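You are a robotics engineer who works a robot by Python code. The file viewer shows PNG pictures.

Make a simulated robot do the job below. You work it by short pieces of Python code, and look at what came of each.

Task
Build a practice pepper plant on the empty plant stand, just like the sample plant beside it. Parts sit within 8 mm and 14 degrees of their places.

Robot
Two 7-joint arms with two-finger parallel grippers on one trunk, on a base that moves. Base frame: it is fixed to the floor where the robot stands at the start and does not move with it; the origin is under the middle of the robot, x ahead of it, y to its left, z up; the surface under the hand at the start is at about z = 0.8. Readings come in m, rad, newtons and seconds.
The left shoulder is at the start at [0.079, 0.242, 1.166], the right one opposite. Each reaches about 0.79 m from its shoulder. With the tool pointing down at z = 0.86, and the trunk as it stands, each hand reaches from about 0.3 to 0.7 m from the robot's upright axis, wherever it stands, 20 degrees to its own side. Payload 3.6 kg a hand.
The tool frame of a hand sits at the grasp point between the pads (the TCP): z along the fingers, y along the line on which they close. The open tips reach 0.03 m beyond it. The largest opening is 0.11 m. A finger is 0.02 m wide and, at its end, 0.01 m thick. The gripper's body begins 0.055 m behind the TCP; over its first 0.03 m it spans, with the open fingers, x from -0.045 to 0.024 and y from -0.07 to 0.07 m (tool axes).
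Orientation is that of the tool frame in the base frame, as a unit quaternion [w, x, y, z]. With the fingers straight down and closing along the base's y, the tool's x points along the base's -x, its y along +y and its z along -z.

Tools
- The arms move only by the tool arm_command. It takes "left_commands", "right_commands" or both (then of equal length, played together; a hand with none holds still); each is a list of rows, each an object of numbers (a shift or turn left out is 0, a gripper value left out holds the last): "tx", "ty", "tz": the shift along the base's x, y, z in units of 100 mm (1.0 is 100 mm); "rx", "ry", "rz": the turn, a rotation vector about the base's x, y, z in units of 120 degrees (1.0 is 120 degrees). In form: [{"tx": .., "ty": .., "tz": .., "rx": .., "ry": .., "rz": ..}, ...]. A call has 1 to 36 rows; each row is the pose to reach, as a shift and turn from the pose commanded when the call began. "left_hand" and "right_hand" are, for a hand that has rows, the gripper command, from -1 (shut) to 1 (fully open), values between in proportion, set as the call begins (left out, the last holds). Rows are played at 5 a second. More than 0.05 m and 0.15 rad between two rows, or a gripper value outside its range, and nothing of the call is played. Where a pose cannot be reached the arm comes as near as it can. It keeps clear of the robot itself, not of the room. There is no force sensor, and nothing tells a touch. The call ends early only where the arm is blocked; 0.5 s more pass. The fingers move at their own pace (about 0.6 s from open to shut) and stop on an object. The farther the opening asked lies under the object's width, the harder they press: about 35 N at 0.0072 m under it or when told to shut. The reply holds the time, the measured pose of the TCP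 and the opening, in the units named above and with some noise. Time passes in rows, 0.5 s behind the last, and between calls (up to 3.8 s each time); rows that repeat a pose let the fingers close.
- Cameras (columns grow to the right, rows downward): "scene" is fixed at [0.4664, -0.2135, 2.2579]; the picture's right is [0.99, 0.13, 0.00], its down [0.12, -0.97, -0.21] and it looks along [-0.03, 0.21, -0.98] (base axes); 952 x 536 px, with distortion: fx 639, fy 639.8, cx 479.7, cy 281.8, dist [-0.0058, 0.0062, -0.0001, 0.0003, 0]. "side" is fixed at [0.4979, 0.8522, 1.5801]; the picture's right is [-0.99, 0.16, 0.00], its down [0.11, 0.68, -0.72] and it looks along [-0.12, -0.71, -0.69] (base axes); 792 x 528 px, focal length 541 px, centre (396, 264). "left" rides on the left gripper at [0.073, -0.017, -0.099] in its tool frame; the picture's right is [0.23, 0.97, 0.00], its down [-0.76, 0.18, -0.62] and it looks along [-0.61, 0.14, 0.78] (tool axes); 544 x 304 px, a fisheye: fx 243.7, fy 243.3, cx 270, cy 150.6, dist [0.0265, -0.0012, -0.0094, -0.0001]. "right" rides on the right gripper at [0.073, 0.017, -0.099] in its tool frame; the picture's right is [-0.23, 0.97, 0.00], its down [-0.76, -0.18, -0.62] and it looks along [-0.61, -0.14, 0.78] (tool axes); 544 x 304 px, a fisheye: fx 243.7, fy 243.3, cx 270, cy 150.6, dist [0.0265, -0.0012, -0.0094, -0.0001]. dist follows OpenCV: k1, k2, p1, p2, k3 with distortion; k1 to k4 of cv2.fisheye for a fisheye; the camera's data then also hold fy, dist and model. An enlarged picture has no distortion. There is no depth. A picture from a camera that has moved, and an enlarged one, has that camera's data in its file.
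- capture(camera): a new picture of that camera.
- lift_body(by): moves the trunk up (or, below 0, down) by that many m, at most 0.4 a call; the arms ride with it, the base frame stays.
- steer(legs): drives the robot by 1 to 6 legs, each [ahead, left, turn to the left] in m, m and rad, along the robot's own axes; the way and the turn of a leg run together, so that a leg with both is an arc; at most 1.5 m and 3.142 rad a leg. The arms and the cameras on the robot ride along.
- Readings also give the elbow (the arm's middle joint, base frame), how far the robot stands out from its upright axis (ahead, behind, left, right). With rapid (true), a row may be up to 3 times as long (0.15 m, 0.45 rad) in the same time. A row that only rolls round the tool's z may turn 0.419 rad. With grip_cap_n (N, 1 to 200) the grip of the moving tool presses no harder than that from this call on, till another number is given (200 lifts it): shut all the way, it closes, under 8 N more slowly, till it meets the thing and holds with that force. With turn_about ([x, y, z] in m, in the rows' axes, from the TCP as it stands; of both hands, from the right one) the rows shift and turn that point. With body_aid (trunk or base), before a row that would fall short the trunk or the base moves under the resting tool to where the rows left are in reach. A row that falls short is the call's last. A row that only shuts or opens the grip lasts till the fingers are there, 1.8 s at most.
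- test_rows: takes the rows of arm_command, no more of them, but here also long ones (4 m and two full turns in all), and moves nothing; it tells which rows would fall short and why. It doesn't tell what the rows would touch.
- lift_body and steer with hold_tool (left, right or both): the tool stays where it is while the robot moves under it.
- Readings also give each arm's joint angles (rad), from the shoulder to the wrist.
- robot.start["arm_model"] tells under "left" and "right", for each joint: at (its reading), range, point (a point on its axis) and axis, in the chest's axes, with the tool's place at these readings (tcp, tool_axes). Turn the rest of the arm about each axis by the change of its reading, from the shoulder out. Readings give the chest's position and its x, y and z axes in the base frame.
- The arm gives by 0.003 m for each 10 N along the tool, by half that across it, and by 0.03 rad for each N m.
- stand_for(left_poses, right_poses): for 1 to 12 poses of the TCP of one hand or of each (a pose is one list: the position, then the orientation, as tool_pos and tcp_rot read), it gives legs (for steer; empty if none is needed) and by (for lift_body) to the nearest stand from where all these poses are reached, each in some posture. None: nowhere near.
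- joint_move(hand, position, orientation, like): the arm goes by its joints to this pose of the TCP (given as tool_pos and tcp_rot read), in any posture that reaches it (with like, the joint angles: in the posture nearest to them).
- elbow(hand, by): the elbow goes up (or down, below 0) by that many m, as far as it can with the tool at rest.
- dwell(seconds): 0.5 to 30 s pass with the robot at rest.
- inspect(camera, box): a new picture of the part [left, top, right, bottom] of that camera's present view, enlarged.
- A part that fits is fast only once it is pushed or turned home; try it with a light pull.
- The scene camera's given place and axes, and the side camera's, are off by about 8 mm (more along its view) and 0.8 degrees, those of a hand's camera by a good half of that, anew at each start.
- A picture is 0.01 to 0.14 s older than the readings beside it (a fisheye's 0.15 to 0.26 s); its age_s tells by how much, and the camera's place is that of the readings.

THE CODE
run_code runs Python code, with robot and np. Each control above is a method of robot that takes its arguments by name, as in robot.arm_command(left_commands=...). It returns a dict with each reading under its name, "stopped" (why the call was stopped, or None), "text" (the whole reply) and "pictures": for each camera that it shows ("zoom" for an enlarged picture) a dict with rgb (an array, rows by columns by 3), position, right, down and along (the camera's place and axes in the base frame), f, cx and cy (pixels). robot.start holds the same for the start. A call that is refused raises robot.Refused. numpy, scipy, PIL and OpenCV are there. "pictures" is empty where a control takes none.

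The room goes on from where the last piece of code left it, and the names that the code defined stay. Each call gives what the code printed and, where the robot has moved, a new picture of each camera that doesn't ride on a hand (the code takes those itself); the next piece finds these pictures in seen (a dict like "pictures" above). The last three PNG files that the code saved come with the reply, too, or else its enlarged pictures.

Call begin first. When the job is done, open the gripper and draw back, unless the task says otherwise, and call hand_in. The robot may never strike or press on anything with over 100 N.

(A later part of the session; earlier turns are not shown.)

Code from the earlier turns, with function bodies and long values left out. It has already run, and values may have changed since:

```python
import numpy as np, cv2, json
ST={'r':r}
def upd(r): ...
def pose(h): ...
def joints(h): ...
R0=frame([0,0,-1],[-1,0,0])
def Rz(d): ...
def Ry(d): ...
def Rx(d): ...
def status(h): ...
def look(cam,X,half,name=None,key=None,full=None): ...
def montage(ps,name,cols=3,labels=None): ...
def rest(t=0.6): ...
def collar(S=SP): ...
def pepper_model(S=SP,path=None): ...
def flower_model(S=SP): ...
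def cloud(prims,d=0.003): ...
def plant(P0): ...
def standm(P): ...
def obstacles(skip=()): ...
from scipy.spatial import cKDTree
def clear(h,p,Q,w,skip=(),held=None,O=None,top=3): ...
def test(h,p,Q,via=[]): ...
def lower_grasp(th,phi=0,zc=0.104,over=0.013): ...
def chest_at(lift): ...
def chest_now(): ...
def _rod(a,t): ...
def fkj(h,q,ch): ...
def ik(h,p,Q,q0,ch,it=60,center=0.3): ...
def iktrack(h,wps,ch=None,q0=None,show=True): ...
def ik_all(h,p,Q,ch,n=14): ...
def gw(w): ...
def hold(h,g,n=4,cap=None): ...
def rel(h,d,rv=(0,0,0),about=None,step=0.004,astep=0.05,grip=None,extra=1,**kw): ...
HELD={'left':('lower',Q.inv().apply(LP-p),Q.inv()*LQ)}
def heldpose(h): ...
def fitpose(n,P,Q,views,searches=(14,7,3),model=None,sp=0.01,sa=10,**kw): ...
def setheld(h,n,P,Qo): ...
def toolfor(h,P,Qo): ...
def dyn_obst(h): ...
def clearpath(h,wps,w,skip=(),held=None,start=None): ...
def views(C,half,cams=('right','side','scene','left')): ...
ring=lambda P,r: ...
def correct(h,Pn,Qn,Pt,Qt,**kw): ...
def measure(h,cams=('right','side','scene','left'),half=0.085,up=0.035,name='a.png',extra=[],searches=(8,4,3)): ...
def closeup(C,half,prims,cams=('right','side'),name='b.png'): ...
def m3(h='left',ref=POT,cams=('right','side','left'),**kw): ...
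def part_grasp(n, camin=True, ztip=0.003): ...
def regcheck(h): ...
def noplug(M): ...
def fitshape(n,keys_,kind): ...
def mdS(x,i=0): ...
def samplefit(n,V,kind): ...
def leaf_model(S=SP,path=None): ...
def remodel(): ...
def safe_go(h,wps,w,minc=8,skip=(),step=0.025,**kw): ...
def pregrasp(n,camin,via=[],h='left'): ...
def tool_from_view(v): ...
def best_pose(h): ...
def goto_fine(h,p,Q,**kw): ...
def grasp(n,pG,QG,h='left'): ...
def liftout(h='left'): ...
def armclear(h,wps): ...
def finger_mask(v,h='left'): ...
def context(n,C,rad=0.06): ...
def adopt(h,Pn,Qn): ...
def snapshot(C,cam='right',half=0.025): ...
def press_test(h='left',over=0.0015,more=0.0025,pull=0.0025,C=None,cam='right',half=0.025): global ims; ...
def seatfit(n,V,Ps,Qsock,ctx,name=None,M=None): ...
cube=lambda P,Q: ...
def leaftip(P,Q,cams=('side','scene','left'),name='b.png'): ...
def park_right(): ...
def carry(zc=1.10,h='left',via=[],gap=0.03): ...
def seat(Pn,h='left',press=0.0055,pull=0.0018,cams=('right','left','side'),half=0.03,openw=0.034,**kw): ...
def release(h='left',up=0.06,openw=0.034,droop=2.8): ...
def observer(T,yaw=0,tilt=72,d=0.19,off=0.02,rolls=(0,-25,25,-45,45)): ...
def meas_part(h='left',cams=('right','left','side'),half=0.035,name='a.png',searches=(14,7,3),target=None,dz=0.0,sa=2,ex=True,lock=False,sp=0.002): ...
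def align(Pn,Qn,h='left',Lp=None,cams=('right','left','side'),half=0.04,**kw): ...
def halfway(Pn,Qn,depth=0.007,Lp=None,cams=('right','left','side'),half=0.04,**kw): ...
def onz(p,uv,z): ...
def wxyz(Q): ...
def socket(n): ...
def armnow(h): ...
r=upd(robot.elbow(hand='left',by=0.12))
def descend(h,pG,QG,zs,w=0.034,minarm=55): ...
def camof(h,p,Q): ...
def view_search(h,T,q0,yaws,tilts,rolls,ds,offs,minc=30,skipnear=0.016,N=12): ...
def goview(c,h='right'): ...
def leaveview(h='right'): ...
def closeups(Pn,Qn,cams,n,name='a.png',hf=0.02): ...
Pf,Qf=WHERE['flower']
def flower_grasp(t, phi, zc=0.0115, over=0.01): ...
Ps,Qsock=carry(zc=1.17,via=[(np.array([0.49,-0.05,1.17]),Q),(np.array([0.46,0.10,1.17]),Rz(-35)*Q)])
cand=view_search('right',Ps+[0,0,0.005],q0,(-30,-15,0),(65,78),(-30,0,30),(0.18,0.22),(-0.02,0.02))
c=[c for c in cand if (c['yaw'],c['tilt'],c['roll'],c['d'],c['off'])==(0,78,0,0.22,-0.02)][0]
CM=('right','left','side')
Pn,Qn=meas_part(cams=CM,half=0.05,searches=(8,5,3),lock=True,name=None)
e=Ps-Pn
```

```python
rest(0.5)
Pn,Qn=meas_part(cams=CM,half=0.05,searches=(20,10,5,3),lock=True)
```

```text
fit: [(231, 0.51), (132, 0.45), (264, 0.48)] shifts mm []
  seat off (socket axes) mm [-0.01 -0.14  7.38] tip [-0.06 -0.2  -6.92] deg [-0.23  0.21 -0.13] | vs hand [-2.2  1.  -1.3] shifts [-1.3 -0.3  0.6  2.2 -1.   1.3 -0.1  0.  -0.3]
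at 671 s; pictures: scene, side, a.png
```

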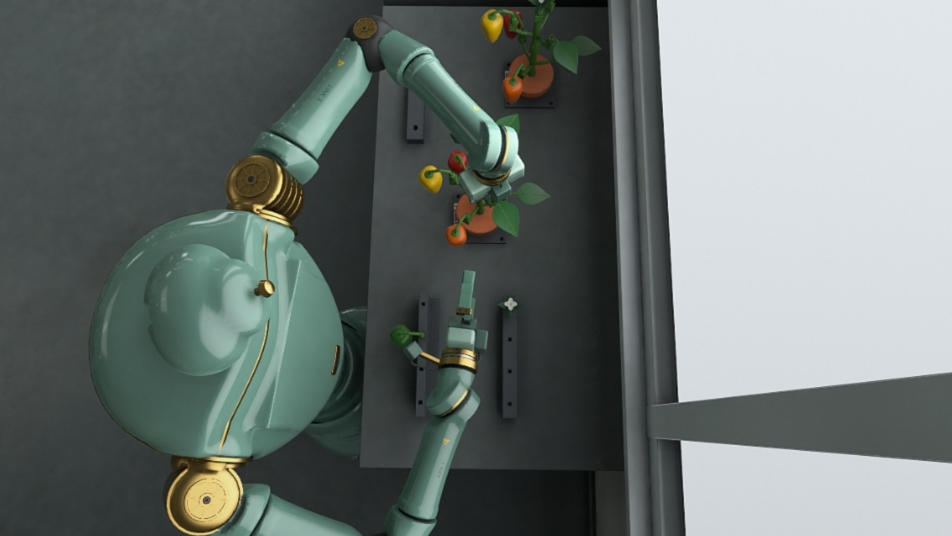

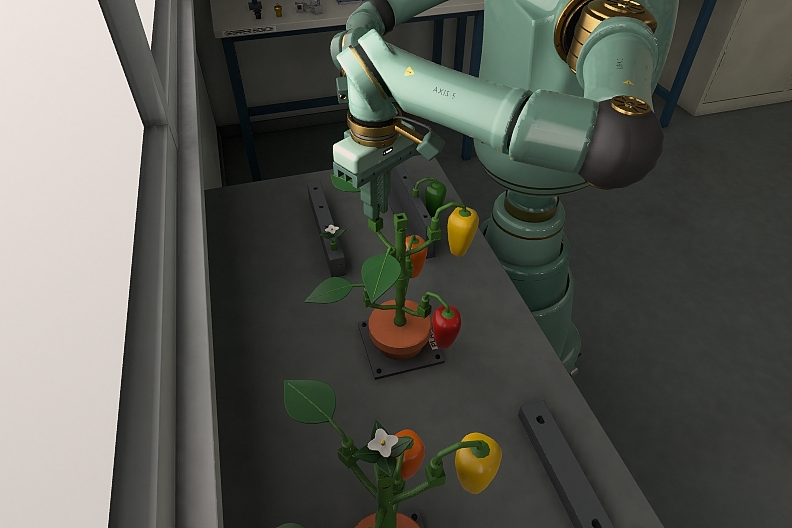

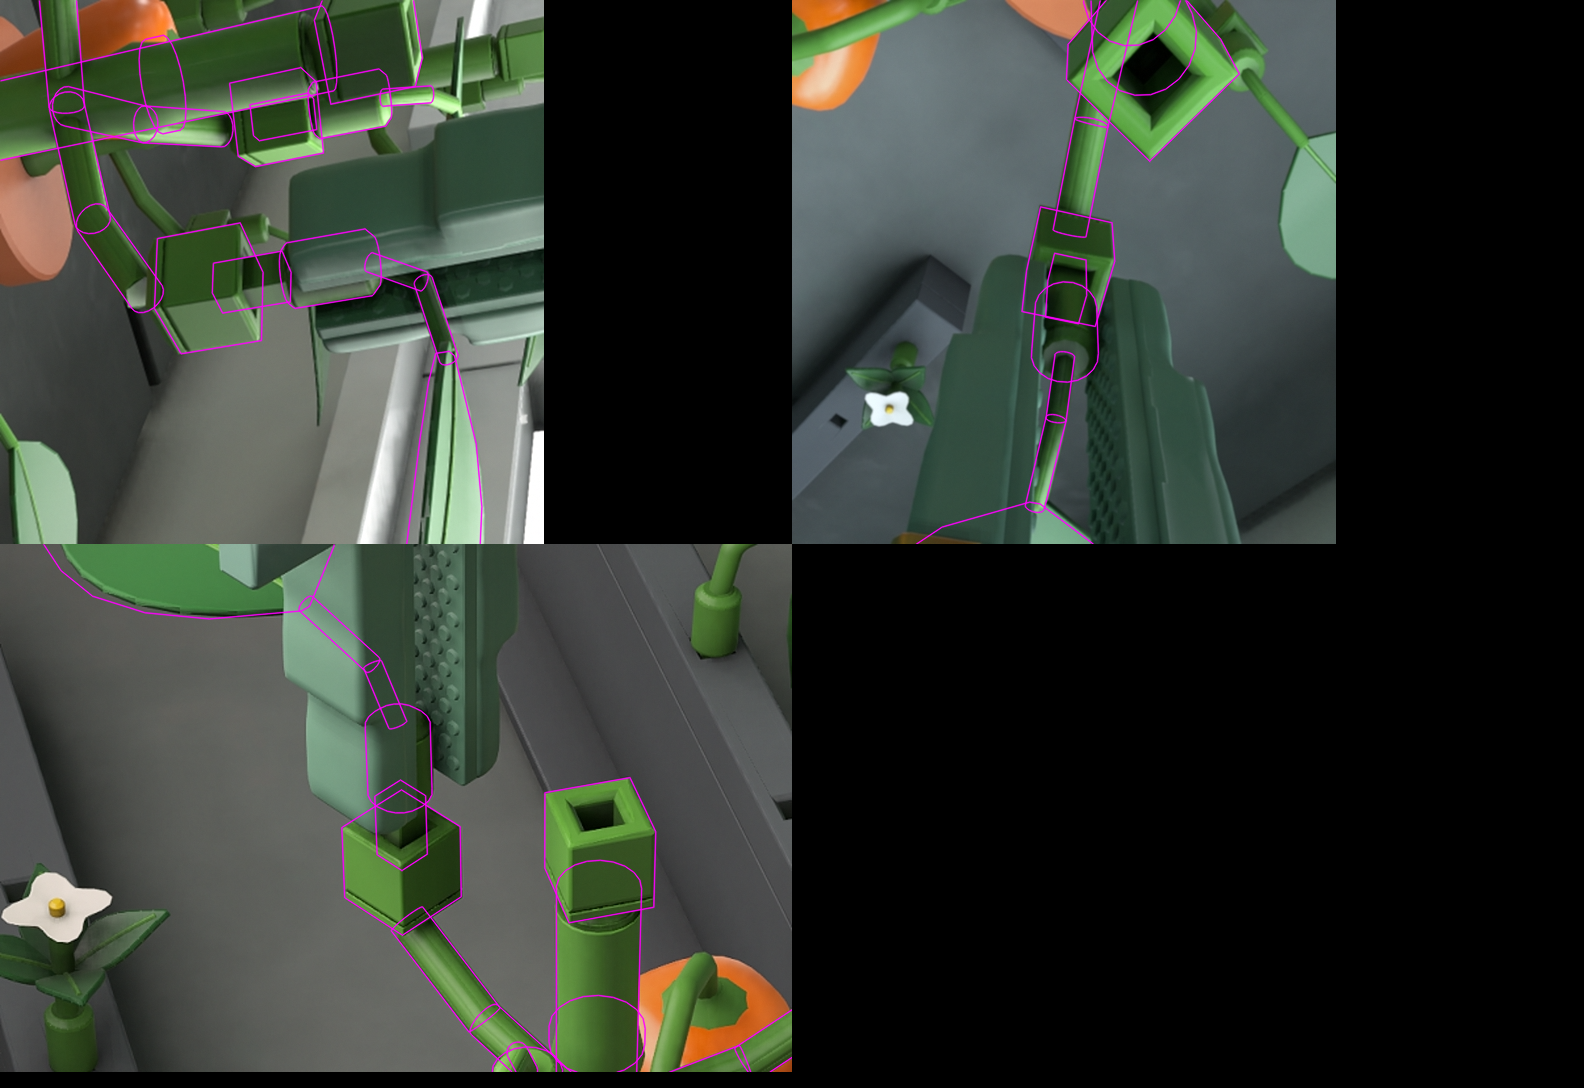

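```python
def seat2(Pn,h='left',press=0.005,pull=0.0018,**kw):
    n=HELD[h][0]; Ps,Qsock=socket(n); rem=Pn[2]-Ps[2]; kw=dict(dict(searches=(20,10,5,3),name=None,lock=True),**kw)
    rel(h,[0,0,-rem],step=0.0015); rel(h,[0,0,-press],step=0.001,extra=2); rest(0.5); Pa,Qa=meas_part(h,**kw); A=ST['V'][0]
    rel(h,[0,0,press+pull],step=0.001); rest(0.5); Pb,Qb=meas_part(h,**kw); B=ST['V'][0]
    print('rise mm',round((Pb[2]-Pa[2])*1000,2))
    rel(h,[0,0,-pull-0.004],step=0.001,extra=2); rel(h,[0,0,0.0035],step=0.001); montage([A,B],'c.png',2,labels=['pressed','pulled']); return Pa,Qa
Pa,Qa=seat2(Pn,cams=CM,half=0.05)
print('seat dz mm',(Pa[2]-Ps[2])*1000)
if abs(Pa[2]-Ps[2])<0.0015:
    release()
    montage([look(c,Ps+[0,0,0.008],0.025) for c in ('right','side')],'b.png',2)
```

```text
left moved mm [-0.4  0.8 -7.8] of [ 0.   0.  -7.4] turn [ 0.2 -0.2  0.1] at [0.4194 0.2201 1.0917] w 0.0109 None
left moved mm [ 0.  -1.5 -1.4] of [ 0.  0. -5.] turn [-0.2 -0.1 -0.1] at [0.4194 0.2186 1.0903] w 0.0109 None
fit: [(229, 0.5), (145, 0.57), (283, 0.5)] shifts mm []
  seat off (socket axes) mm [-0.05 -0.55 -1.32] tip [ -0.08  -0.52 -15.62] deg [ 0.09  0.12 -0.24] | vs hand [-1.5  0.4 -0.7] shifts [-1.4 -0.5  0.7  1.5 -0.4  0.7 -0.1 -0.  -0.1]
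left moved mm [0.1 0.7 2.8] of [0.  0.  6.8] turn [ 0.1  0.1 -0. ] at [0.4195 0.2193 1.0931] w 0.0109 None
fit: [(228, 0.44), (129, 0.43), (261, 0.48)] shifts mm []
  seat off (socket axes) mm [-0.05 -0.48  1.51] tip [ -0.13  -0.52 -12.79] deg [-0.16  0.3  -0.18] | vs hand [-0.3  0.2 -1.6] shifts [-1.3 -0.1  0.5  0.3 -0.2  1.6 -0.1  0.  -0.3]
rise mm 2.83
left moved mm [-0.4  0.  -3.2] of [ 0.   0.  -5.8] turn [-0.1  0.1 -0. ] at [0.4191 0.2192 1.0899] w 0.0109 None
left moved mm [-0.3 -0.1  0.3] of [0.  0.  3.5] turn [ 0.1 -0.2  0. ] at [0.4188 0.2191 1.0902] w 0.0109 None
seat dz mm -1.320675875977173
left width 0.0339 pos [0.4186, 0.219, 1.0903] None
left moved mm [ 0.4 -0.4 62.3] of [ 0.  0. 60.] turn [-0.1  0.1 -0. ] at [0.419  0.2186 1.1526] w 0.0339 None
fit: [(222, 0.41), (305, 0.67), (175, 0.42)] shifts mm []
leaf3 seat off mm [-0.25  0.04 -0.19] deg [1.01 5.5  0.72] shifts [-0.9  1.1  0.  -0.2 -0.2 -0.6  0.4 -0.2  1.2]
at 683 s; pictures: scene, side, c.png, a.png, b.png
```

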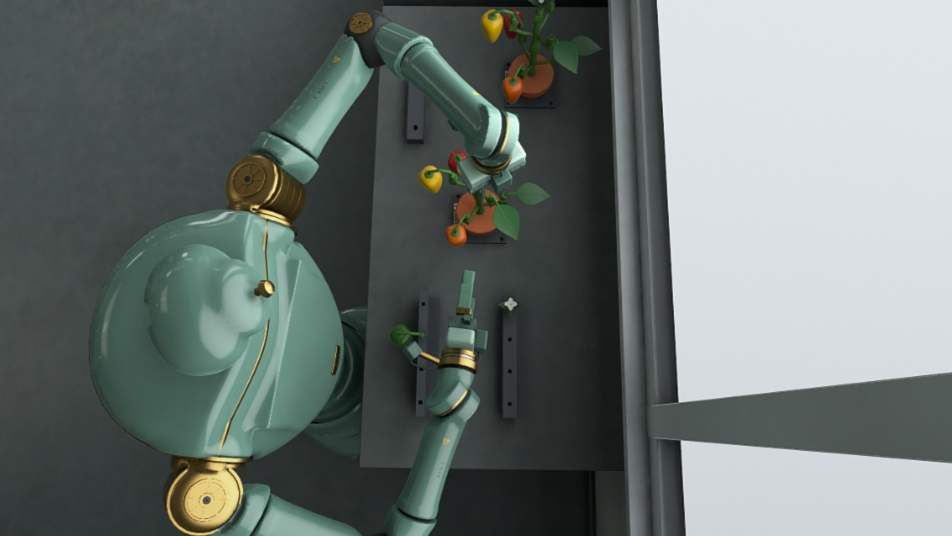

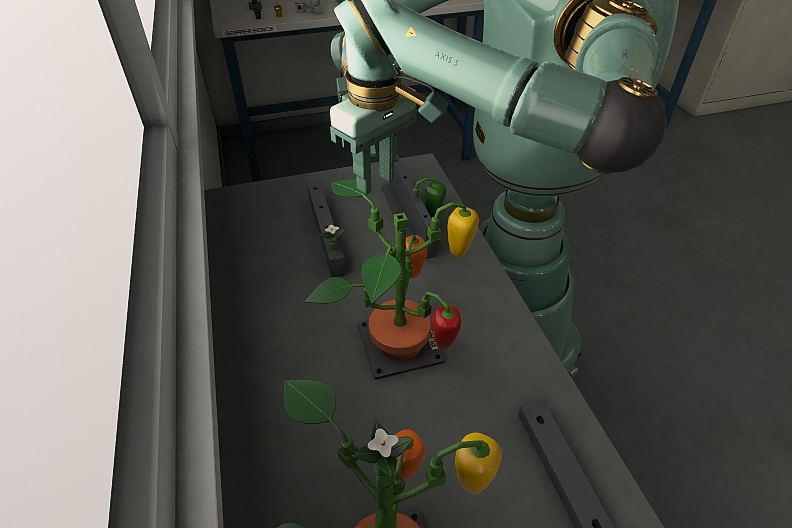

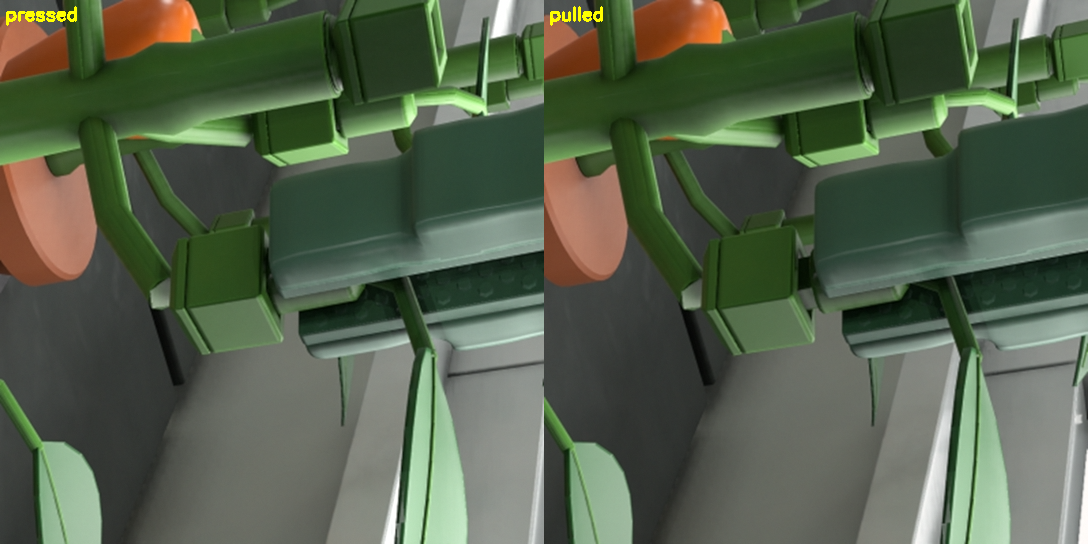

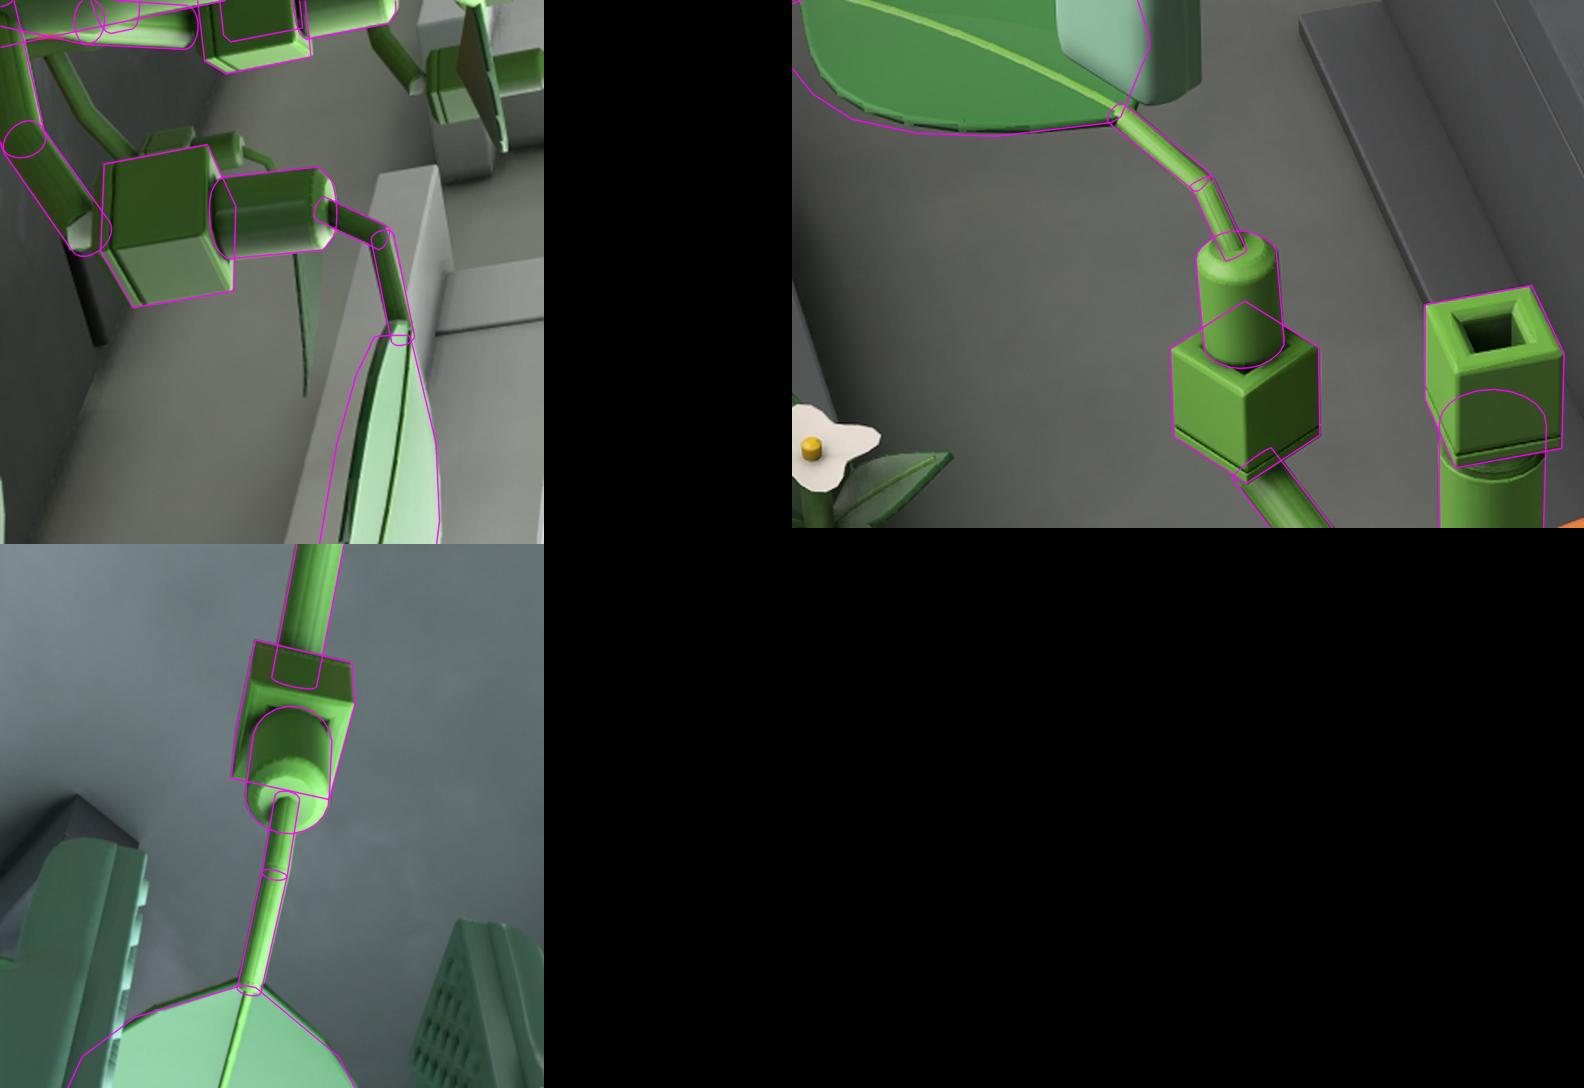

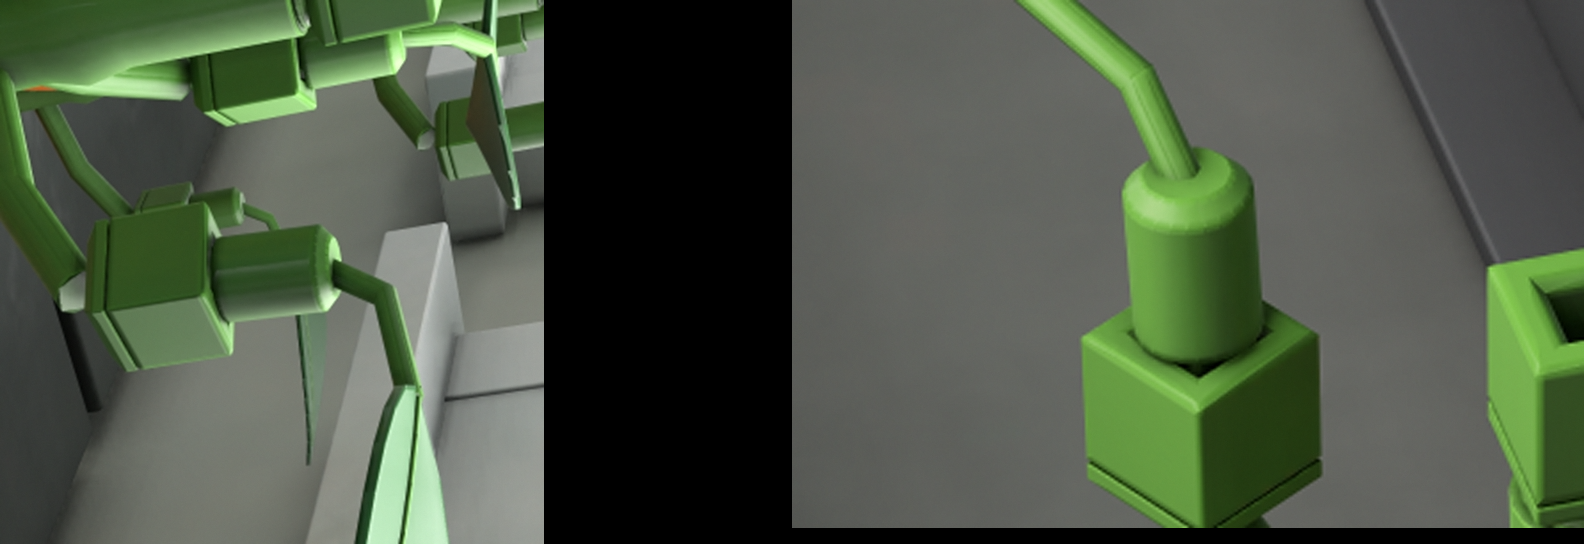

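```python
Psf,Qsf=socket('flower'); print(Psf,Qsf.as_euler('ZYX',degrees=True))
ps,Qs=flower_grasp(19,60,zc=0.0155,over=0.009); pG,QG=Pf+Qf.apply(ps),Qf*Qs; pI,QI=Psf+Qsf.apply(ps),Qsf*Qs
print(pG,clear('right',pG,QG,0.028,top=5),clear('right',pG,QG,0.011,top=5)[:3]); print(pI,clear('right',pI,QI,0.028,top=5))
pre=pG-QG.apply([0,0,0.045])
p,Q=pose('right')
wr=[(np.array([0.44,-0.05,1.08]),Rz(-10)*Rx(70)*R0*Rz(45)),(pre+[0,0,0.10],QG),(pre+[0,0,0.02],QG),(pre,QG),(pG,QG)]
iktrack('right',wr+[(pG+[0,0,0.06],QG),(np.array([0.46,0.05,1.14]),QG),(pI+[0,0,0.06],QI),(pI,QI)]); print(armclear('right',wr)); print(clearpath('right',wr,0.028)); print(test('right',*wr[-1],via=wr[:-1]))
ql=joints('left'); print(ql)
cand=view_search('left',Psf+[0,0,0.005],ql,(-160,-140,-120),(50,65),(-90,-45,0,45,90,135,180),(0.16,0.2),(-0.03,0.0))
for c in sorted(cand,key=lambda c:c['el'])[:20]: print({k:v for k,v in c.items() if k not in 'pQ'})
```

```text
[0.3892 0.2605 1.0896] [ 6.437  -0.2829 -0.2536]
[0.4759 0.0261 0.8723] [(3.2, 'lrack', 'tip-'), (4.5, 'flower', 'fin-'), (38.5, 'prack', 'wrist'), (43.6, 'table', ''), (59.7, 'green', 'body')] [(-0.6, 'flower', 'tip-'), (3.1, 'lrack', 'tip+'), (38.5, 'prack', 'wrist')]
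[0.3811 0.2424 1.112 ] [(4.8, 'upper', 'tip-'), (19.5, 'yellow', 'fin-'), (20.6, 'leaf3', 'rail'), (47.4, 'leaf2', 'tip+'), (101.5, 'orange', 'box')]
   q [ 1.14  0.51 -1.31  1.89 -1.94  0.56 -1.15] err 0.0 margin 0.63 elbow [ 0.31 -0.49  1.12]
   q [ 0.69  0.26 -1.05  1.71 -2.52  0.64 -0.3 ] err 0.0 margin 0.34 elbow [ 0.24 -0.42  1.01]
   q [ 0.65  0.24 -1.14  1.49 -2.26  0.38 -0.49] err 0.0 margin 0.6 elbow [ 0.23 -0.42  1.  ]
   q [ 0.66  0.23 -1.19  1.42 -2.14  0.3  -0.56] err 0.0 margin 0.64 elbow [ 0.23 -0.41  1.  ]
   q [ 0.79  0.11 -1.35  1.19 -1.85  0.15 -0.66] err 0.0 margin 0.51 elbow [ 0.26 -0.37  1.02]
   q [ 0.73  0.13 -1.14  1.41 -2.35  0.42 -0.4 ] err 0.0 margin 0.51 elbow [ 0.25 -0.38  1.01]
   q [ 1.21  0.16 -1.26  1.77 -2.67  0.82  0.27] err 0.0 margin 0.19 elbow [ 0.34 -0.39  1.13]
   q [ 1.66 -0.4  -1.65  1.29 -2.81  0.71  1.01] err 24.3 margin 0.0 elbow [ 0.33 -0.22  1.25]
   q [ 1.49 -0.4  -1.69  1.25 -2.86  0.68  1.05] err 41.8 margin 0.0 elbow [ 0.32 -0.22  1.21]
[(204, 0.63, [0.31, -0.49, 1.12]), (92, 0.34, [0.24, -0.42, 1.01]), (29, 0.6, [0.23, -0.42, 1.0]), (14, 0.64, [0.23, -0.41, 1.0]), (16, 0.51, [0.26, -0.37, 1.02])]
[(123.1, 'leaf3', 'tip+'), (70.9, 'flower', 'tip-'), (10.2, 'flower', 'tip+'), (7.0, 'flower', 'tip+'), (3.2, 'lrack', 'tip-')]
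every row is in reach
[ 1.899  1.199 -1.581  1.939  2.463 -2.126  0.548]
{'yaw': -120, 'tilt': 65, 'roll': -45, 'd': 0.16, 'off': -0.03, 'az': -43, 'el': 7, 'L': np.float64(0.279), 'occ': 13, 'm': np.float64(0.13), 'cl': 55.2}
{'yaw': -140, 'tilt': 50, 'roll': -90, 'd': 0.16, 'off': -0.03, 'az': -46, 'el': 18, 'L': np.float64(0.279), 'occ': 15, 'm': np.float64(0.13), 'cl': 83.0}
{'yaw': -120, 'tilt': 50, 'roll': -90, 'd': 0.16, 'off': -0.03, 'az': -26, 'el': 18, 'L': np.float64(0.279), 'occ': 15, 'm': np.float64(0.24), 'cl': 74.4}
{'yaw': -120, 'tilt': 65, 'roll': 0, 'd': 0.16, 'off': -0.03, 'az': -53, 'el': 20, 'L': np.float64(0.279), 'occ': 15, 'm': np.float64(0.18), 'cl': 83.9}
{'yaw': -140, 'tilt': 50, 'roll': -45, 'd': 0.16, 'off': -0.03, 'az': -64, 'el': 21, 'L': np.float64(0.279), 'occ': 15, 'm': np.float64(0.13), 'cl': 97.3}
{'yaw': -120, 'tilt': 50, 'roll': -90, 'd': 0.2, 'off': -0.03, 'az': -27, 'el': 21, 'L': np.float64(0.317), 'occ': 15, 'm': np.float64(0.22), 'cl': 114.0}
{'yaw': -120, 'tilt': 50, 'roll': -45, 'd': 0.16, 'off': -0.03, 'az': -44, 'el': 21, 'L': np.float64(0.279), 'occ': 15, 'm': np.float64(0.31), 'cl': 73.5}
{'yaw': -120, 'tilt': 65, 'roll': 0, 'd': 0.2, 'off': -0.03, 'az': -50, 'el': 21, 'L': np.float64(0.317), 'occ': 15, 'm': np.float64(0.12), 'cl': 115.0}
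{'yaw': -140, 'tilt': 50, 'roll': -90, 'd': 0.16, 'off': 0.0, 'az': -46, 'el': 24, 'L': np.float64(0.27), 'occ': 15, 'm': np.float64(0.13), 'cl': 91.7}
{'yaw': -120, 'tilt': 50, 'roll': -90, 'd': 0.16, 'off': 0.0, 'az': -26, 'el': 24, 'L': np.float64(0.27), 'occ': 15, 'm': np.float64(0.24), 'cl': 84.3}
{'yaw': -120, 'tilt': 50, 'roll': -45, 'd': 0.2, 'off': -0.03, 'az': -42, 'el': 24, 'L': np.float64(0.317), 'occ': 15, 'm': np.float64(0.29), 'cl': 111.9}
{'yaw': -140, 'tilt': 50, 'roll': -45, 'd': 0.16, 'off': 0.0, 'az': -59, 'el': 26, 'L': np.float64(0.27), 'occ': 16, 'm': np.float64(0.14), 'cl': 92.9}
{'yaw': -120, 'tilt': 50, 'roll': -90, 'd': 0.2, 'off': 0.0, 'az': -26, 'el': 26, 'L': np.float64(0.308), 'occ': 15, 'm': np.float64(0.28), 'cl': 121.2}
{'yaw': -120, 'tilt': 50, 'roll': -45, 'd': 0.16, 'off': 0.0, 'az': -39, 'el': 26, 'L': np.float64(0.27), 'occ': 15, 'm': np.float64(0.24), 'cl': 73.7}
{'yaw': -120, 'tilt': 50, 'roll': -45, 'd': 0.2, 'off': 0.0, 'az': -38, 'el': 28, 'L': np.float64(0.308), 'occ': 16, 'm': np.float64(0.28), 'cl': 112.0}
{'yaw': -140, 'tilt': 50, 'roll': 0, 'd': 0.16, 'off': -0.03, 'az': -76, 'el': 33, 'L': np.float64(0.279), 'occ': 16, 'm': np.float64(0.13), 'cl': 92.1}
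{'yaw': -120, 'tilt': 50, 'roll': 0, 'd': 0.16, 'off': -0.03, 'az': -56, 'el': 33, 'L': np.float64(0.279), 'occ': 16, 'm': np.float64(0.35), 'cl': 97.5}
{'yaw': -120, 'tilt': 50, 'roll': 0, 'd': 0.2, 'off': -0.03, 'az': -53, 'el': 34, 'L': np.float64(0.317), 'occ': 16, 'm': np.float64(0.29), 'cl': 130.1}
{'yaw': -140, 'tilt': 50, 'roll': 0, 'd': 0.16, 'off': 0.0, 'az': -69, 'el': 35, 'L': np.float64(0.27), 'occ': 16, 'm': np.float64(0.14), 'cl': 107.9}
{'yaw': -120, 'tilt': 50, 'roll': 0, 'd': 0.16, 'off': 0.0, 'az': -49, 'el': 35, 'L': np.float64(0.27), 'occ': 16, 'm': np.float64(0.24), 'cl': 80.6}
at 683 s; pictures: scene, side
```

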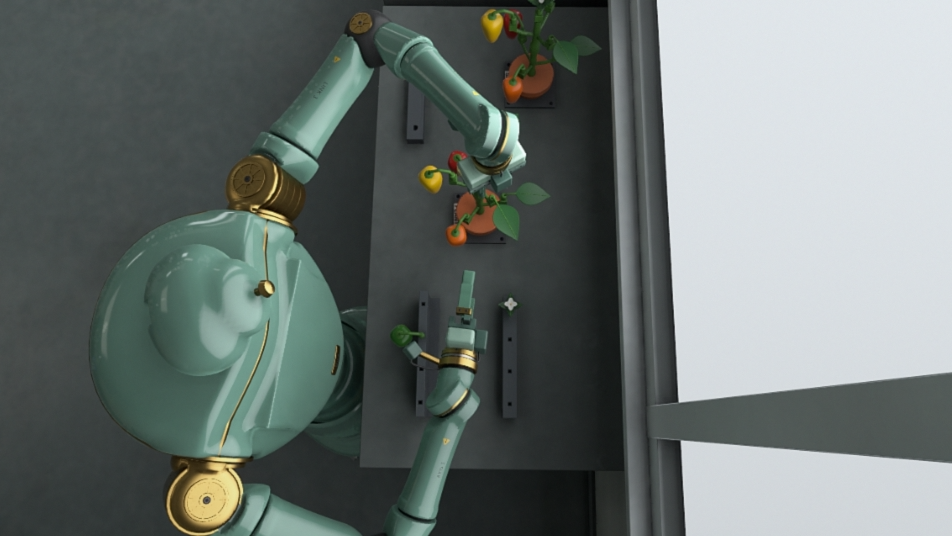

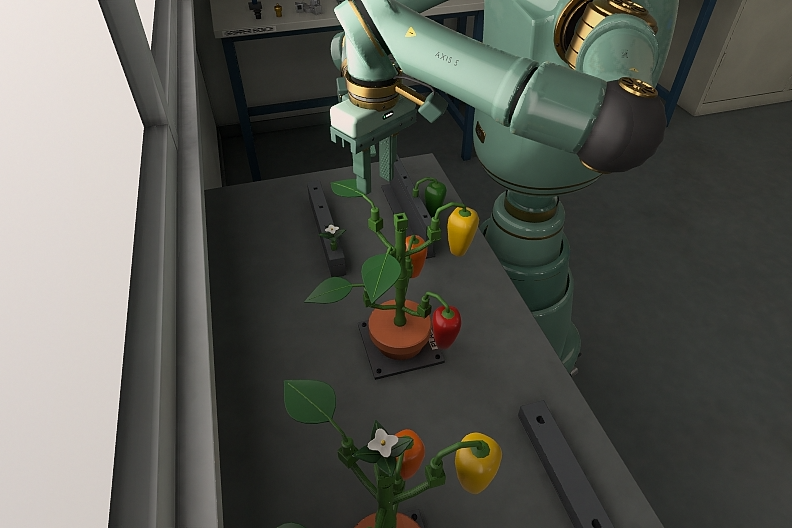

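```python
c0=chest_now(); O=obstacles(); trees={n:cKDTree(X) for n,X in O.items()}
def armcl(h,q,ch):
    pts=fkj(h,q,ch)[2]; seg=np.r_[np.linspace(pts[1],pts[3],10),np.linspace(pts[3],pts[5],10)]
    return min((round(float((t.query(seg)[0].min()-0.06)*1000)),n) for n,t in trees.items())
for dy in (0.13,0.18,0.23):
  for dz in (0,0.06):
    ch=(c0[0]+[-0.005,dy,dz],c0[1]); q=np.array([1.14,0.51,-1.31,1.89,-1.94,0.56,-1.15]); print('dy',dy,'dz',dz)
    for (q,e,m,el),nm in zip(iktrack('right',[(pre+[0,0,0.15],QG),(pre,QG),(pG,QG),(np.array([0.46,0.05,1.14]),QG),(pI+[0,0,0.05],QI),(pI,QI)],ch=ch,q0=q,show=False),'up pre pick via above put'.split()):
        print('   ',nm,np.round(q,2),round(e*1000,1),round(m,2),np.round(el,2),armcl('right',q,ch))
```

```text
dy 0.13 dz 0
    up [ 0.82  0.69 -1.06  1.97 -2.13  0.56 -0.33] 0.0 0.54 [ 0.23 -0.42  1.08] (145, 'prack')
    pre [ 0.68  0.59 -1.21  1.59 -1.35  0.27 -1.21] 0.0 0.93 [ 0.21 -0.39  1.03] (17, 'prack')
    pick [ 0.71  0.44 -1.22  1.43 -1.33  0.28 -1.26] 0.0 0.85 [ 0.22 -0.35  1.02] (13, 'prack')
    via [ 1.91  0.53 -2.04  2.03 -0.08 -0.31 -1.19] 0.0 0.48 [ 0.32 -0.37  1.31] (231, 'leaf3')
    above [ 1.75 -0.02 -1.75  1.83  0.54 -0.79 -1.48] 0.0 0.38 [ 0.36 -0.2   1.28] (140, 'leaf3')
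    put [ 1.49 -0.01 -1.69  1.8   0.46 -0.82 -1.66] 0.0 0.39 [ 0.35 -0.21  1.2 ] (111, 'leaf3')
dy 0.13 dz 0.06
    up [ 0.75  0.67 -1.12  1.85 -1.99  0.42 -0.52] 0.0 0.66 [ 0.22 -0.41  1.12] (154, 'prack')
    pre [ 0.51  0.44 -1.01  1.35 -1.22  0.45 -1.66] 0.0 0.84 [ 0.18 -0.35  1.06] (18, 'prack')
    pick [ 0.56  0.3  -1.03  1.17 -1.17  0.46 -1.75] 0.0 0.7 [ 0.2  -0.31  1.05] (16, 'prack')
    via [ 1.71  0.53 -2.01  1.97 -0.23 -0.33 -1.19] 0.0 0.54 [ 0.33 -0.37  1.32] (231, 'leaf3')
    above [ 1.54 -0.02 -1.76  1.79  0.39 -0.79 -1.54] 0.0 0.38 [ 0.36 -0.2   1.27] (140, 'leaf3')
    put [ 1.3  -0.   -1.7   1.73  0.29 -0.76 -1.73] 0.0 0.4 [ 0.34 -0.21  1.2 ] (111, 'leaf3')
dy 0.18 dz 0
    up [ 0.84  0.85 -1.08  2.   -1.83  0.47 -0.54] 0.0 0.52 [ 0.21 -0.41  1.1 ] (150, 'prack')
    pre [ 0.56  0.66 -1.03  1.61 -1.29  0.43 -1.41] 0.0 0.91 [ 0.18 -0.36  1.03] (16, 'prack')
    pick [ 0.62  0.53 -1.08  1.48 -1.3   0.41 -1.42] 0.0 0.94 [ 0.2  -0.33  1.02] (10, 'prack')
    via [ 1.16  0.72 -1.16  2.09 -2.2   0.66 -0.  ] 0.0 0.43 [ 0.27 -0.37  1.14] (223, 'prack')
    above [ 1.35  0.14 -1.41  2.   -2.86  0.99  0.63] 20.4 0.0 [ 0.35 -0.2   1.17] (141, 'leaf3')
    put [ 1.13  0.14 -1.36  1.97 -2.86  0.97  0.48] 43.9 0.0 [ 0.32 -0.2   1.1 ] (112, 'leaf3')
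dy 0.18 dz 0.06
    up [ 0.76  0.81 -1.13  1.87 -1.63  0.38 -0.81] 0.0 0.64 [ 0.2  -0.4   1.14] (156, 'prack')
    pre [ 0.46  0.53 -0.93  1.38 -1.18  0.56 -1.76] 0.0 0.93 [ 0.17 -0.33  1.06] (18, 'prack')
    pick [ 0.52  0.4  -0.96  1.22 -1.16  0.55 -1.82] 0.0 0.8 [ 0.19 -0.29  1.05] (16, 'prack')
    via [ 1.01  0.71 -1.18  2.03 -2.23  0.56 -0.08] 0.0 0.49 [ 0.26 -0.37  1.17] (231, 'leaf3')
    above [ 1.06  0.13 -1.33  1.96 -2.86  0.97  0.41] 46.0 0.0 [ 0.31 -0.2   1.15] (142, 'leaf3')
    put [ 0.77  0.09 -1.19  1.89 -2.86  0.93  0.1 ] 46.8 0.0 [ 0.25 -0.19  1.08] (112, 'leaf3')
dy 0.23 dz 0
    up [ 0.81  0.98 -1.05  1.99 -1.47  0.47 -0.87] 0.0 0.53 [ 0.19 -0.38  1.12] (154, 'prack')
    pre [ 0.5   0.75 -0.93  1.6  -1.17  0.55 -1.6 ] 0.0 0.91 [ 0.16 -0.33  1.04] (16, 'prack')
    pick [ 0.56  0.62 -0.99  1.49 -1.2   0.51 -1.58] 0.0 1.02 [ 0.18 -0.3   1.03] (10, 'prack')
    via [ 1.25  0.9  -1.27  2.11 -1.93  0.51 -0.13] 0.0 0.4 [ 0.25 -0.37  1.18] (231, 'leaf3')
    above [ 1.22  0.27 -1.28  2.13 -2.86  1.05  0.44] 4.9 0.0 [ 0.33 -0.2   1.13] (140, 'leaf3')
    put [ 0.97  0.26 -1.21  2.1  -2.86  1.03  0.25] 23.2 0.0 [ 0.29 -0.19  1.07] (111, 'leaf3')
dy 0.23 dz 0.06
    up [ 0.7   0.92 -1.05  1.86 -1.31  0.44 -1.16] 0.0 0.65 [ 0.18 -0.37  1.15] (157, 'prack')
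    pre [ 0.43  0.62 -0.87  1.37 -1.09  0.66 -1.89] 0.0 1.02 [ 0.16 -0.3   1.07] (19, 'prack')
    pick [ 0.49  0.49 -0.91  1.24 -1.1   0.64 -1.91] 0.0 0.89 [ 0.18 -0.26  1.06] (17, 'prack')
    via [ 1.18  0.9  -1.39  2.06 -1.93  0.35 -0.17] 0.0 0.46 [ 0.24 -0.36  1.22] (231, 'leaf3')
    above [ 0.91  0.24 -1.18  2.09 -2.86  1.02  0.19] 24.6 0.0 [ 0.28 -0.19  1.11] (141, 'leaf3')
    put [ 0.64  0.19 -1.05  2.02 -2.86  0.98 -0.1 ] 21.3 0.0 [ 0.22 -0.17  1.06] (110, 'green')
at 683 s; pictures: none, as the robot has not moved
```

```python
p,Q=pose('left')
safe_go('left',[(p+[0,0,0.05],Q),(np.array([0.34,0.30,1.24]),Rz(-60)*Rx(-10)*R0)],0.034,minc=15); status('left')
safe_go('right',[(np.array([0.42,-0.16,1.12]),Rz(-8)*Rx(68)*R0*Rz(45))],0.11,minc=25,grip=gw(0.028)); status('right')
print(armnow('left'),armnow('right'))
r=upd(robot.steer(legs=[[-0.008,0.14,0.0]])); print(r['stopped'],r['text'][:900])
```

```text
clear [(47.1, 'leaf3', 'tip+'), (88.7, 'upper', 'tip+')] left hand would fall short: row 5 (row 5: joint 1, 3, 5 at its end (1 is at the shoulder); short by 0.028 m and 0.052 rad; another posture of the arm reaches the last pose; with body_aid the robot looks for a place from which the rows are in reach)
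Traceback (most recent call last):
  File "code134", line 2, in <module>
    safe_go('left',[(p+[0,0,0.05],Q),(np.array([0.34,0.30,1.24]),Rz(-60)*Rx(-10)*R0)],0.034,minc=15); status('left')
    ~~~~~~~^^^^^^^^^^^^^^^^^^^^^^^^^^^^^^^^^^^^^^^^^^^^^^^^^^^^^^^^^^^^^^^^^^^^^^^^^^^^^^^^^^^^^^^^^
  File "code54", line 17, in safe_go
    assert min(x[0] for x in c)>=minc and 'every row' in t
           ^^^^^^^^^^^^^^^^^^^^^^^^^^^^^^^^^^^^^^^^^^^^^^^
AssertionError
at 683 s; pictures: scene, side
```

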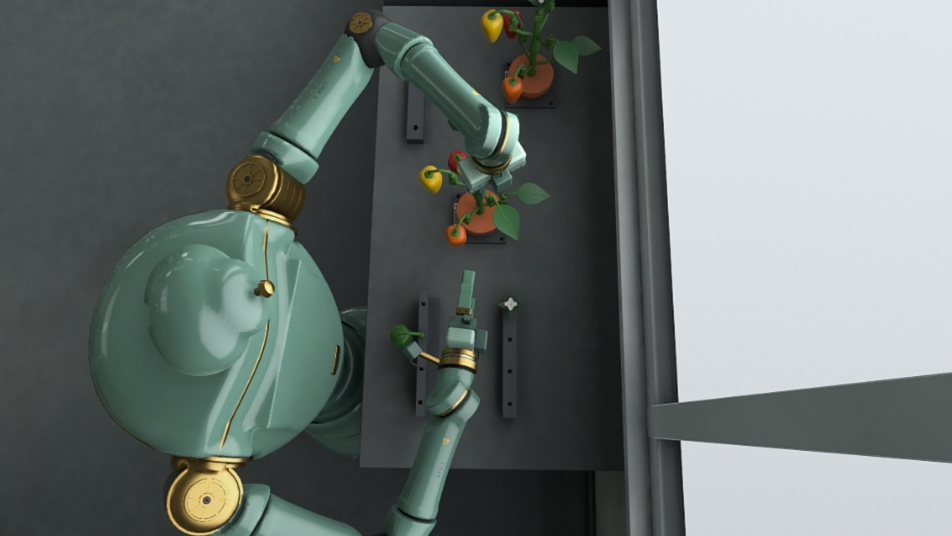

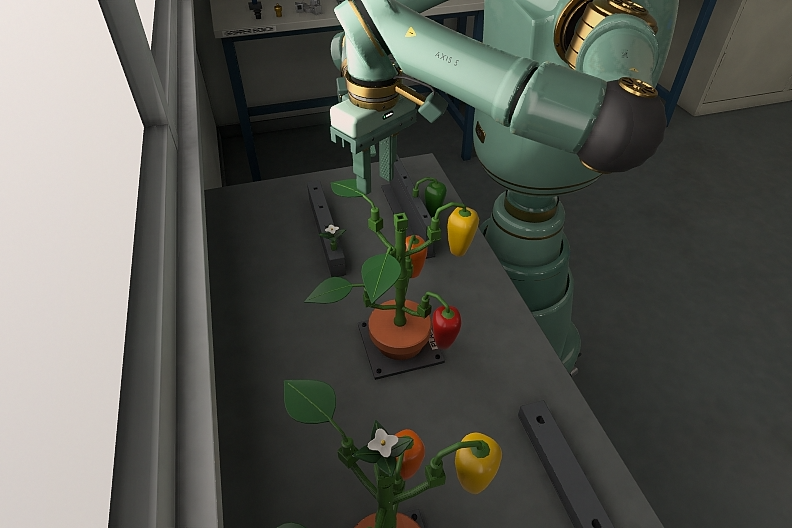

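```python
p,Q=pose('left')
for cand_p,cand_Q in [(np.array([0.33,0.28,1.21]),Rz(-120)*Rx(35)*R0*Rz(-60)),(np.array([0.36,0.26,1.21]),Rz(-120)*Rx(25)*R0*Rz(-60)),(np.array([0.40,0.22,1.21]),Q)]:
    w=[(p+[0,0,0.045],Q),(cand_p,cand_Q)]; t=test('left',*w[-1],via=w[:-1]); print(t[:200]); iktrack('left',w)
    if 'every row' in t: break
safe_go('left',w,0.034,minc=15); status('left')
safe_go('right',[(np.array([0.42,-0.16,1.12]),Rz(-8)*Rx(68)*R0*Rz(45))],0.11,minc=25,grip=gw(0.028)); status('right')
print(armnow('left'),armnow('right'))
p,Q=pose('left'); print('left clearance along the drive',[clear('left',p+[0,d,0],Q,0.034)[0] for d in (0,0.07,0.14)])
p,Q=pose('right'); print('right clearance along the drive',[clear('right',p+[0,d,0],Q,0.034)[0] for d in (0,0.07,0.14)])
```

```text
every row is in reach
   q [ 2.14  1.16 -1.73  1.88  2.61 -2.19  0.57] err 0.0 margin 0.25 elbow [0.19 0.39 1.32]
   q [ 1.94  1.87 -1.37  2.27  2.36 -1.64 -0.1 ] err 0.0 margin 0.24 elbow [-0.01  0.42  1.24]
clear [(48.3, 'leaf3', 'tip+'), (74.2, 'yellow', 'tip-')] every row is in reach
left at [0.3309 0.2803 1.21  ] err mm [0.9 0.3 0. ] deg [-0.1549 -0.2151  0.0843] w 0.0339 stopped None
left pos [0.3309 0.2803 1.21  ] z [ 0.5002 -0.2883 -0.8165] x [-0.3637  0.7858 -0.5002] w 0.0339 q [ 2.039  1.871 -1.429  2.271  2.377 -1.684 -0.079] elb [-0.0103, 0.4205, 1.2338] stopped None
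clear [(136.7, 'leaf3', 'tip+')] every row is in reach
right at [ 0.422  -0.1584  1.1206] err mm [2.  1.6 0.6] deg [-0.0696  0.0402 -0.1098] w 0.0284 stopped None
right pos [ 0.422  -0.1584  1.1206] z [ 0.1305  0.9175 -0.3758] x [-0.6622  0.3628  0.6556] w 0.0284 q [ 1.176  0.852 -1.211  2.091 -1.567  0.677 -1.452] elb [0.2579, -0.5838, 1.1627] stopped None
[(228, 'yellow'), (258, 'upper')] [(270, 'prack'), (321, 'lrack')]
left clearance along the drive [(74.8, 'yellow', 'tip-'), (106.9, 'yellow', 'tip-'), (124.1, 'leaf2', 'tip-')]
right clearance along the drive [(195.8, 'prack', 'rail'), (196.0, 'green', 'tip-'), (136.3, 'leaf3', 'tip+')]
at 688 s; pictures: scene, side
```

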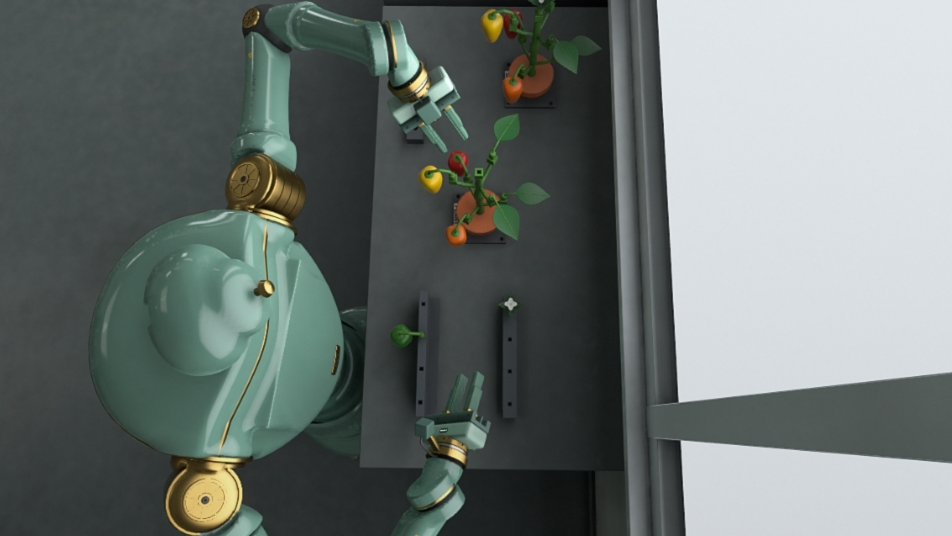

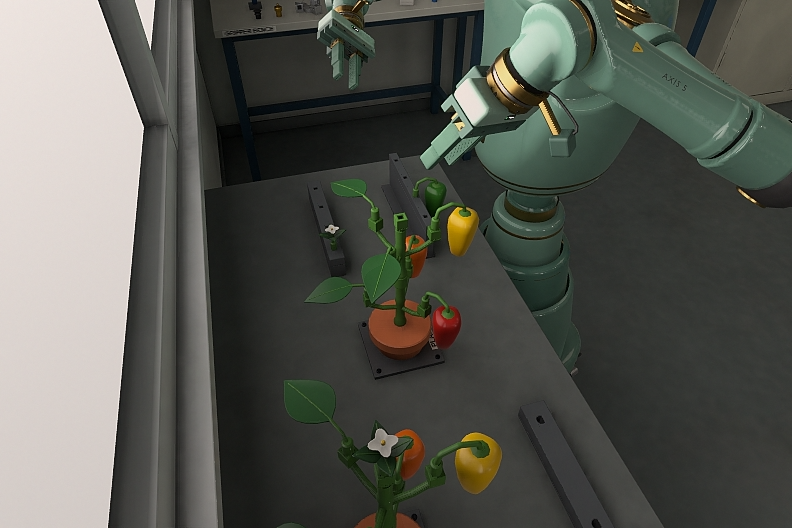

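```python
r=upd(robot.steer(legs=[[-0.008,0.14,0.0]])); print(r['stopped'],r['text'][:900]); rest(0.6)
status('left'); status('right')
wr=[(pre+[0,0,0.15],QG),(pre+[0,0,0.03],QG),(pre,QG),(pG,QG)]
iktrack('right',wr); print(armclear('right',wr)); print(clearpath('right',wr,0.028))
w2=wr+[(pG+[0,0,0.08],QG),(np.array([0.46,0.05,1.16]),QG),(pI+[0,0,0.06],QI),(pI,QI)]
print(test('right',*w2[-1],via=w2[:-1]))
```

```text
None t: 690.0
left_tool_pos: [0.3217, 0.4234, 1.2092]
left_tcp_rot: [0.303, 0.476, 0.826, -0.002]
left_gripper_width: 0.0339
left_joint angles: [2.035, 1.874, -1.442, 2.274, 2.365, -1.672, -0.087]
left_elbow: [-0.0206, 0.5652, 1.2363]
right_tool_pos: [0.4139, -0.0145, 1.1201]
right_tcp_rot: [-0.178, 0.369, 0.743, 0.53]
right_gripper_width: 0.0284
right_joint angles: [1.176, 0.852, -1.211, 2.091, -1.567, 0.675, -1.454]
right_elbow: [0.2492, -0.4427, 1.1618]
trunk travel left (down, up): [-0.372, 0.391]
robot x, y, heading: [-0.0095, 0.0114, 0.003]
stands out: [0.472, 0.279, 0.612, 0.528]
chest position: [0.0249, 0.016, 1.2584]
chest axes: [[0.9958, 0.0017, -0.0912], [-0.0018, 1.0, -0.0008], [0.0912, 0.0009, 0.9958]]
left pos [0.3219 0.423  1.2108] z [ 0.5006 -0.2907 -0.8154] x [-0.3628  0.7847 -0.5025] w 0.0339 q [ 2.035  1.874 -1.442  2.274  2.365 -1.672 -0.087] elb [-0.0179, 0.5621, 1.2354] stopped None
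right pos [ 0.414  -0.0162  1.1206] z [ 0.1292  0.9186 -0.3734] x [-0.665   0.3596  0.6545] w 0.0284 q [ 1.176  0.852 -1.211  2.091 -1.567  0.675 -1.454] elb [0.2492, -0.4427, 1.1618] stopped None
   q [ 0.93  0.76 -1.19  1.97 -2.04  0.44 -0.29] err 0.0 margin 0.54 elbow [ 0.23 -0.42  1.1 ]
   q [ 0.79  0.67 -1.31  1.68 -1.37  0.22 -1.04] err 0.0 margin 0.83 elbow [ 0.22 -0.4   1.06]
   q [ 0.67  0.61 -1.19  1.59 -1.29  0.3  -1.29] err 0.0 margin 0.93 elbow [ 0.2  -0.38  1.04]
   q [ 0.7   0.47 -1.2   1.43 -1.28  0.3  -1.33] err 0.0 margin 0.87 elbow [ 0.22 -0.34  1.02]
[(152, 0.54, [0.23, -0.42, 1.1]), (45, 0.83, [0.22, -0.4, 1.06]), (17, 0.93, [0.2, -0.38, 1.04]), (13, 0.87, [0.22, -0.34, 1.02])]
[(118.7, 'flower', 'tip-'), (13.5, 'flower', 'tip+'), (7.0, 'flower', 'tip+'), (3.2, 'lrack', 'tip-')]
every row is in reach
at 691 s; pictures: scene, side
```

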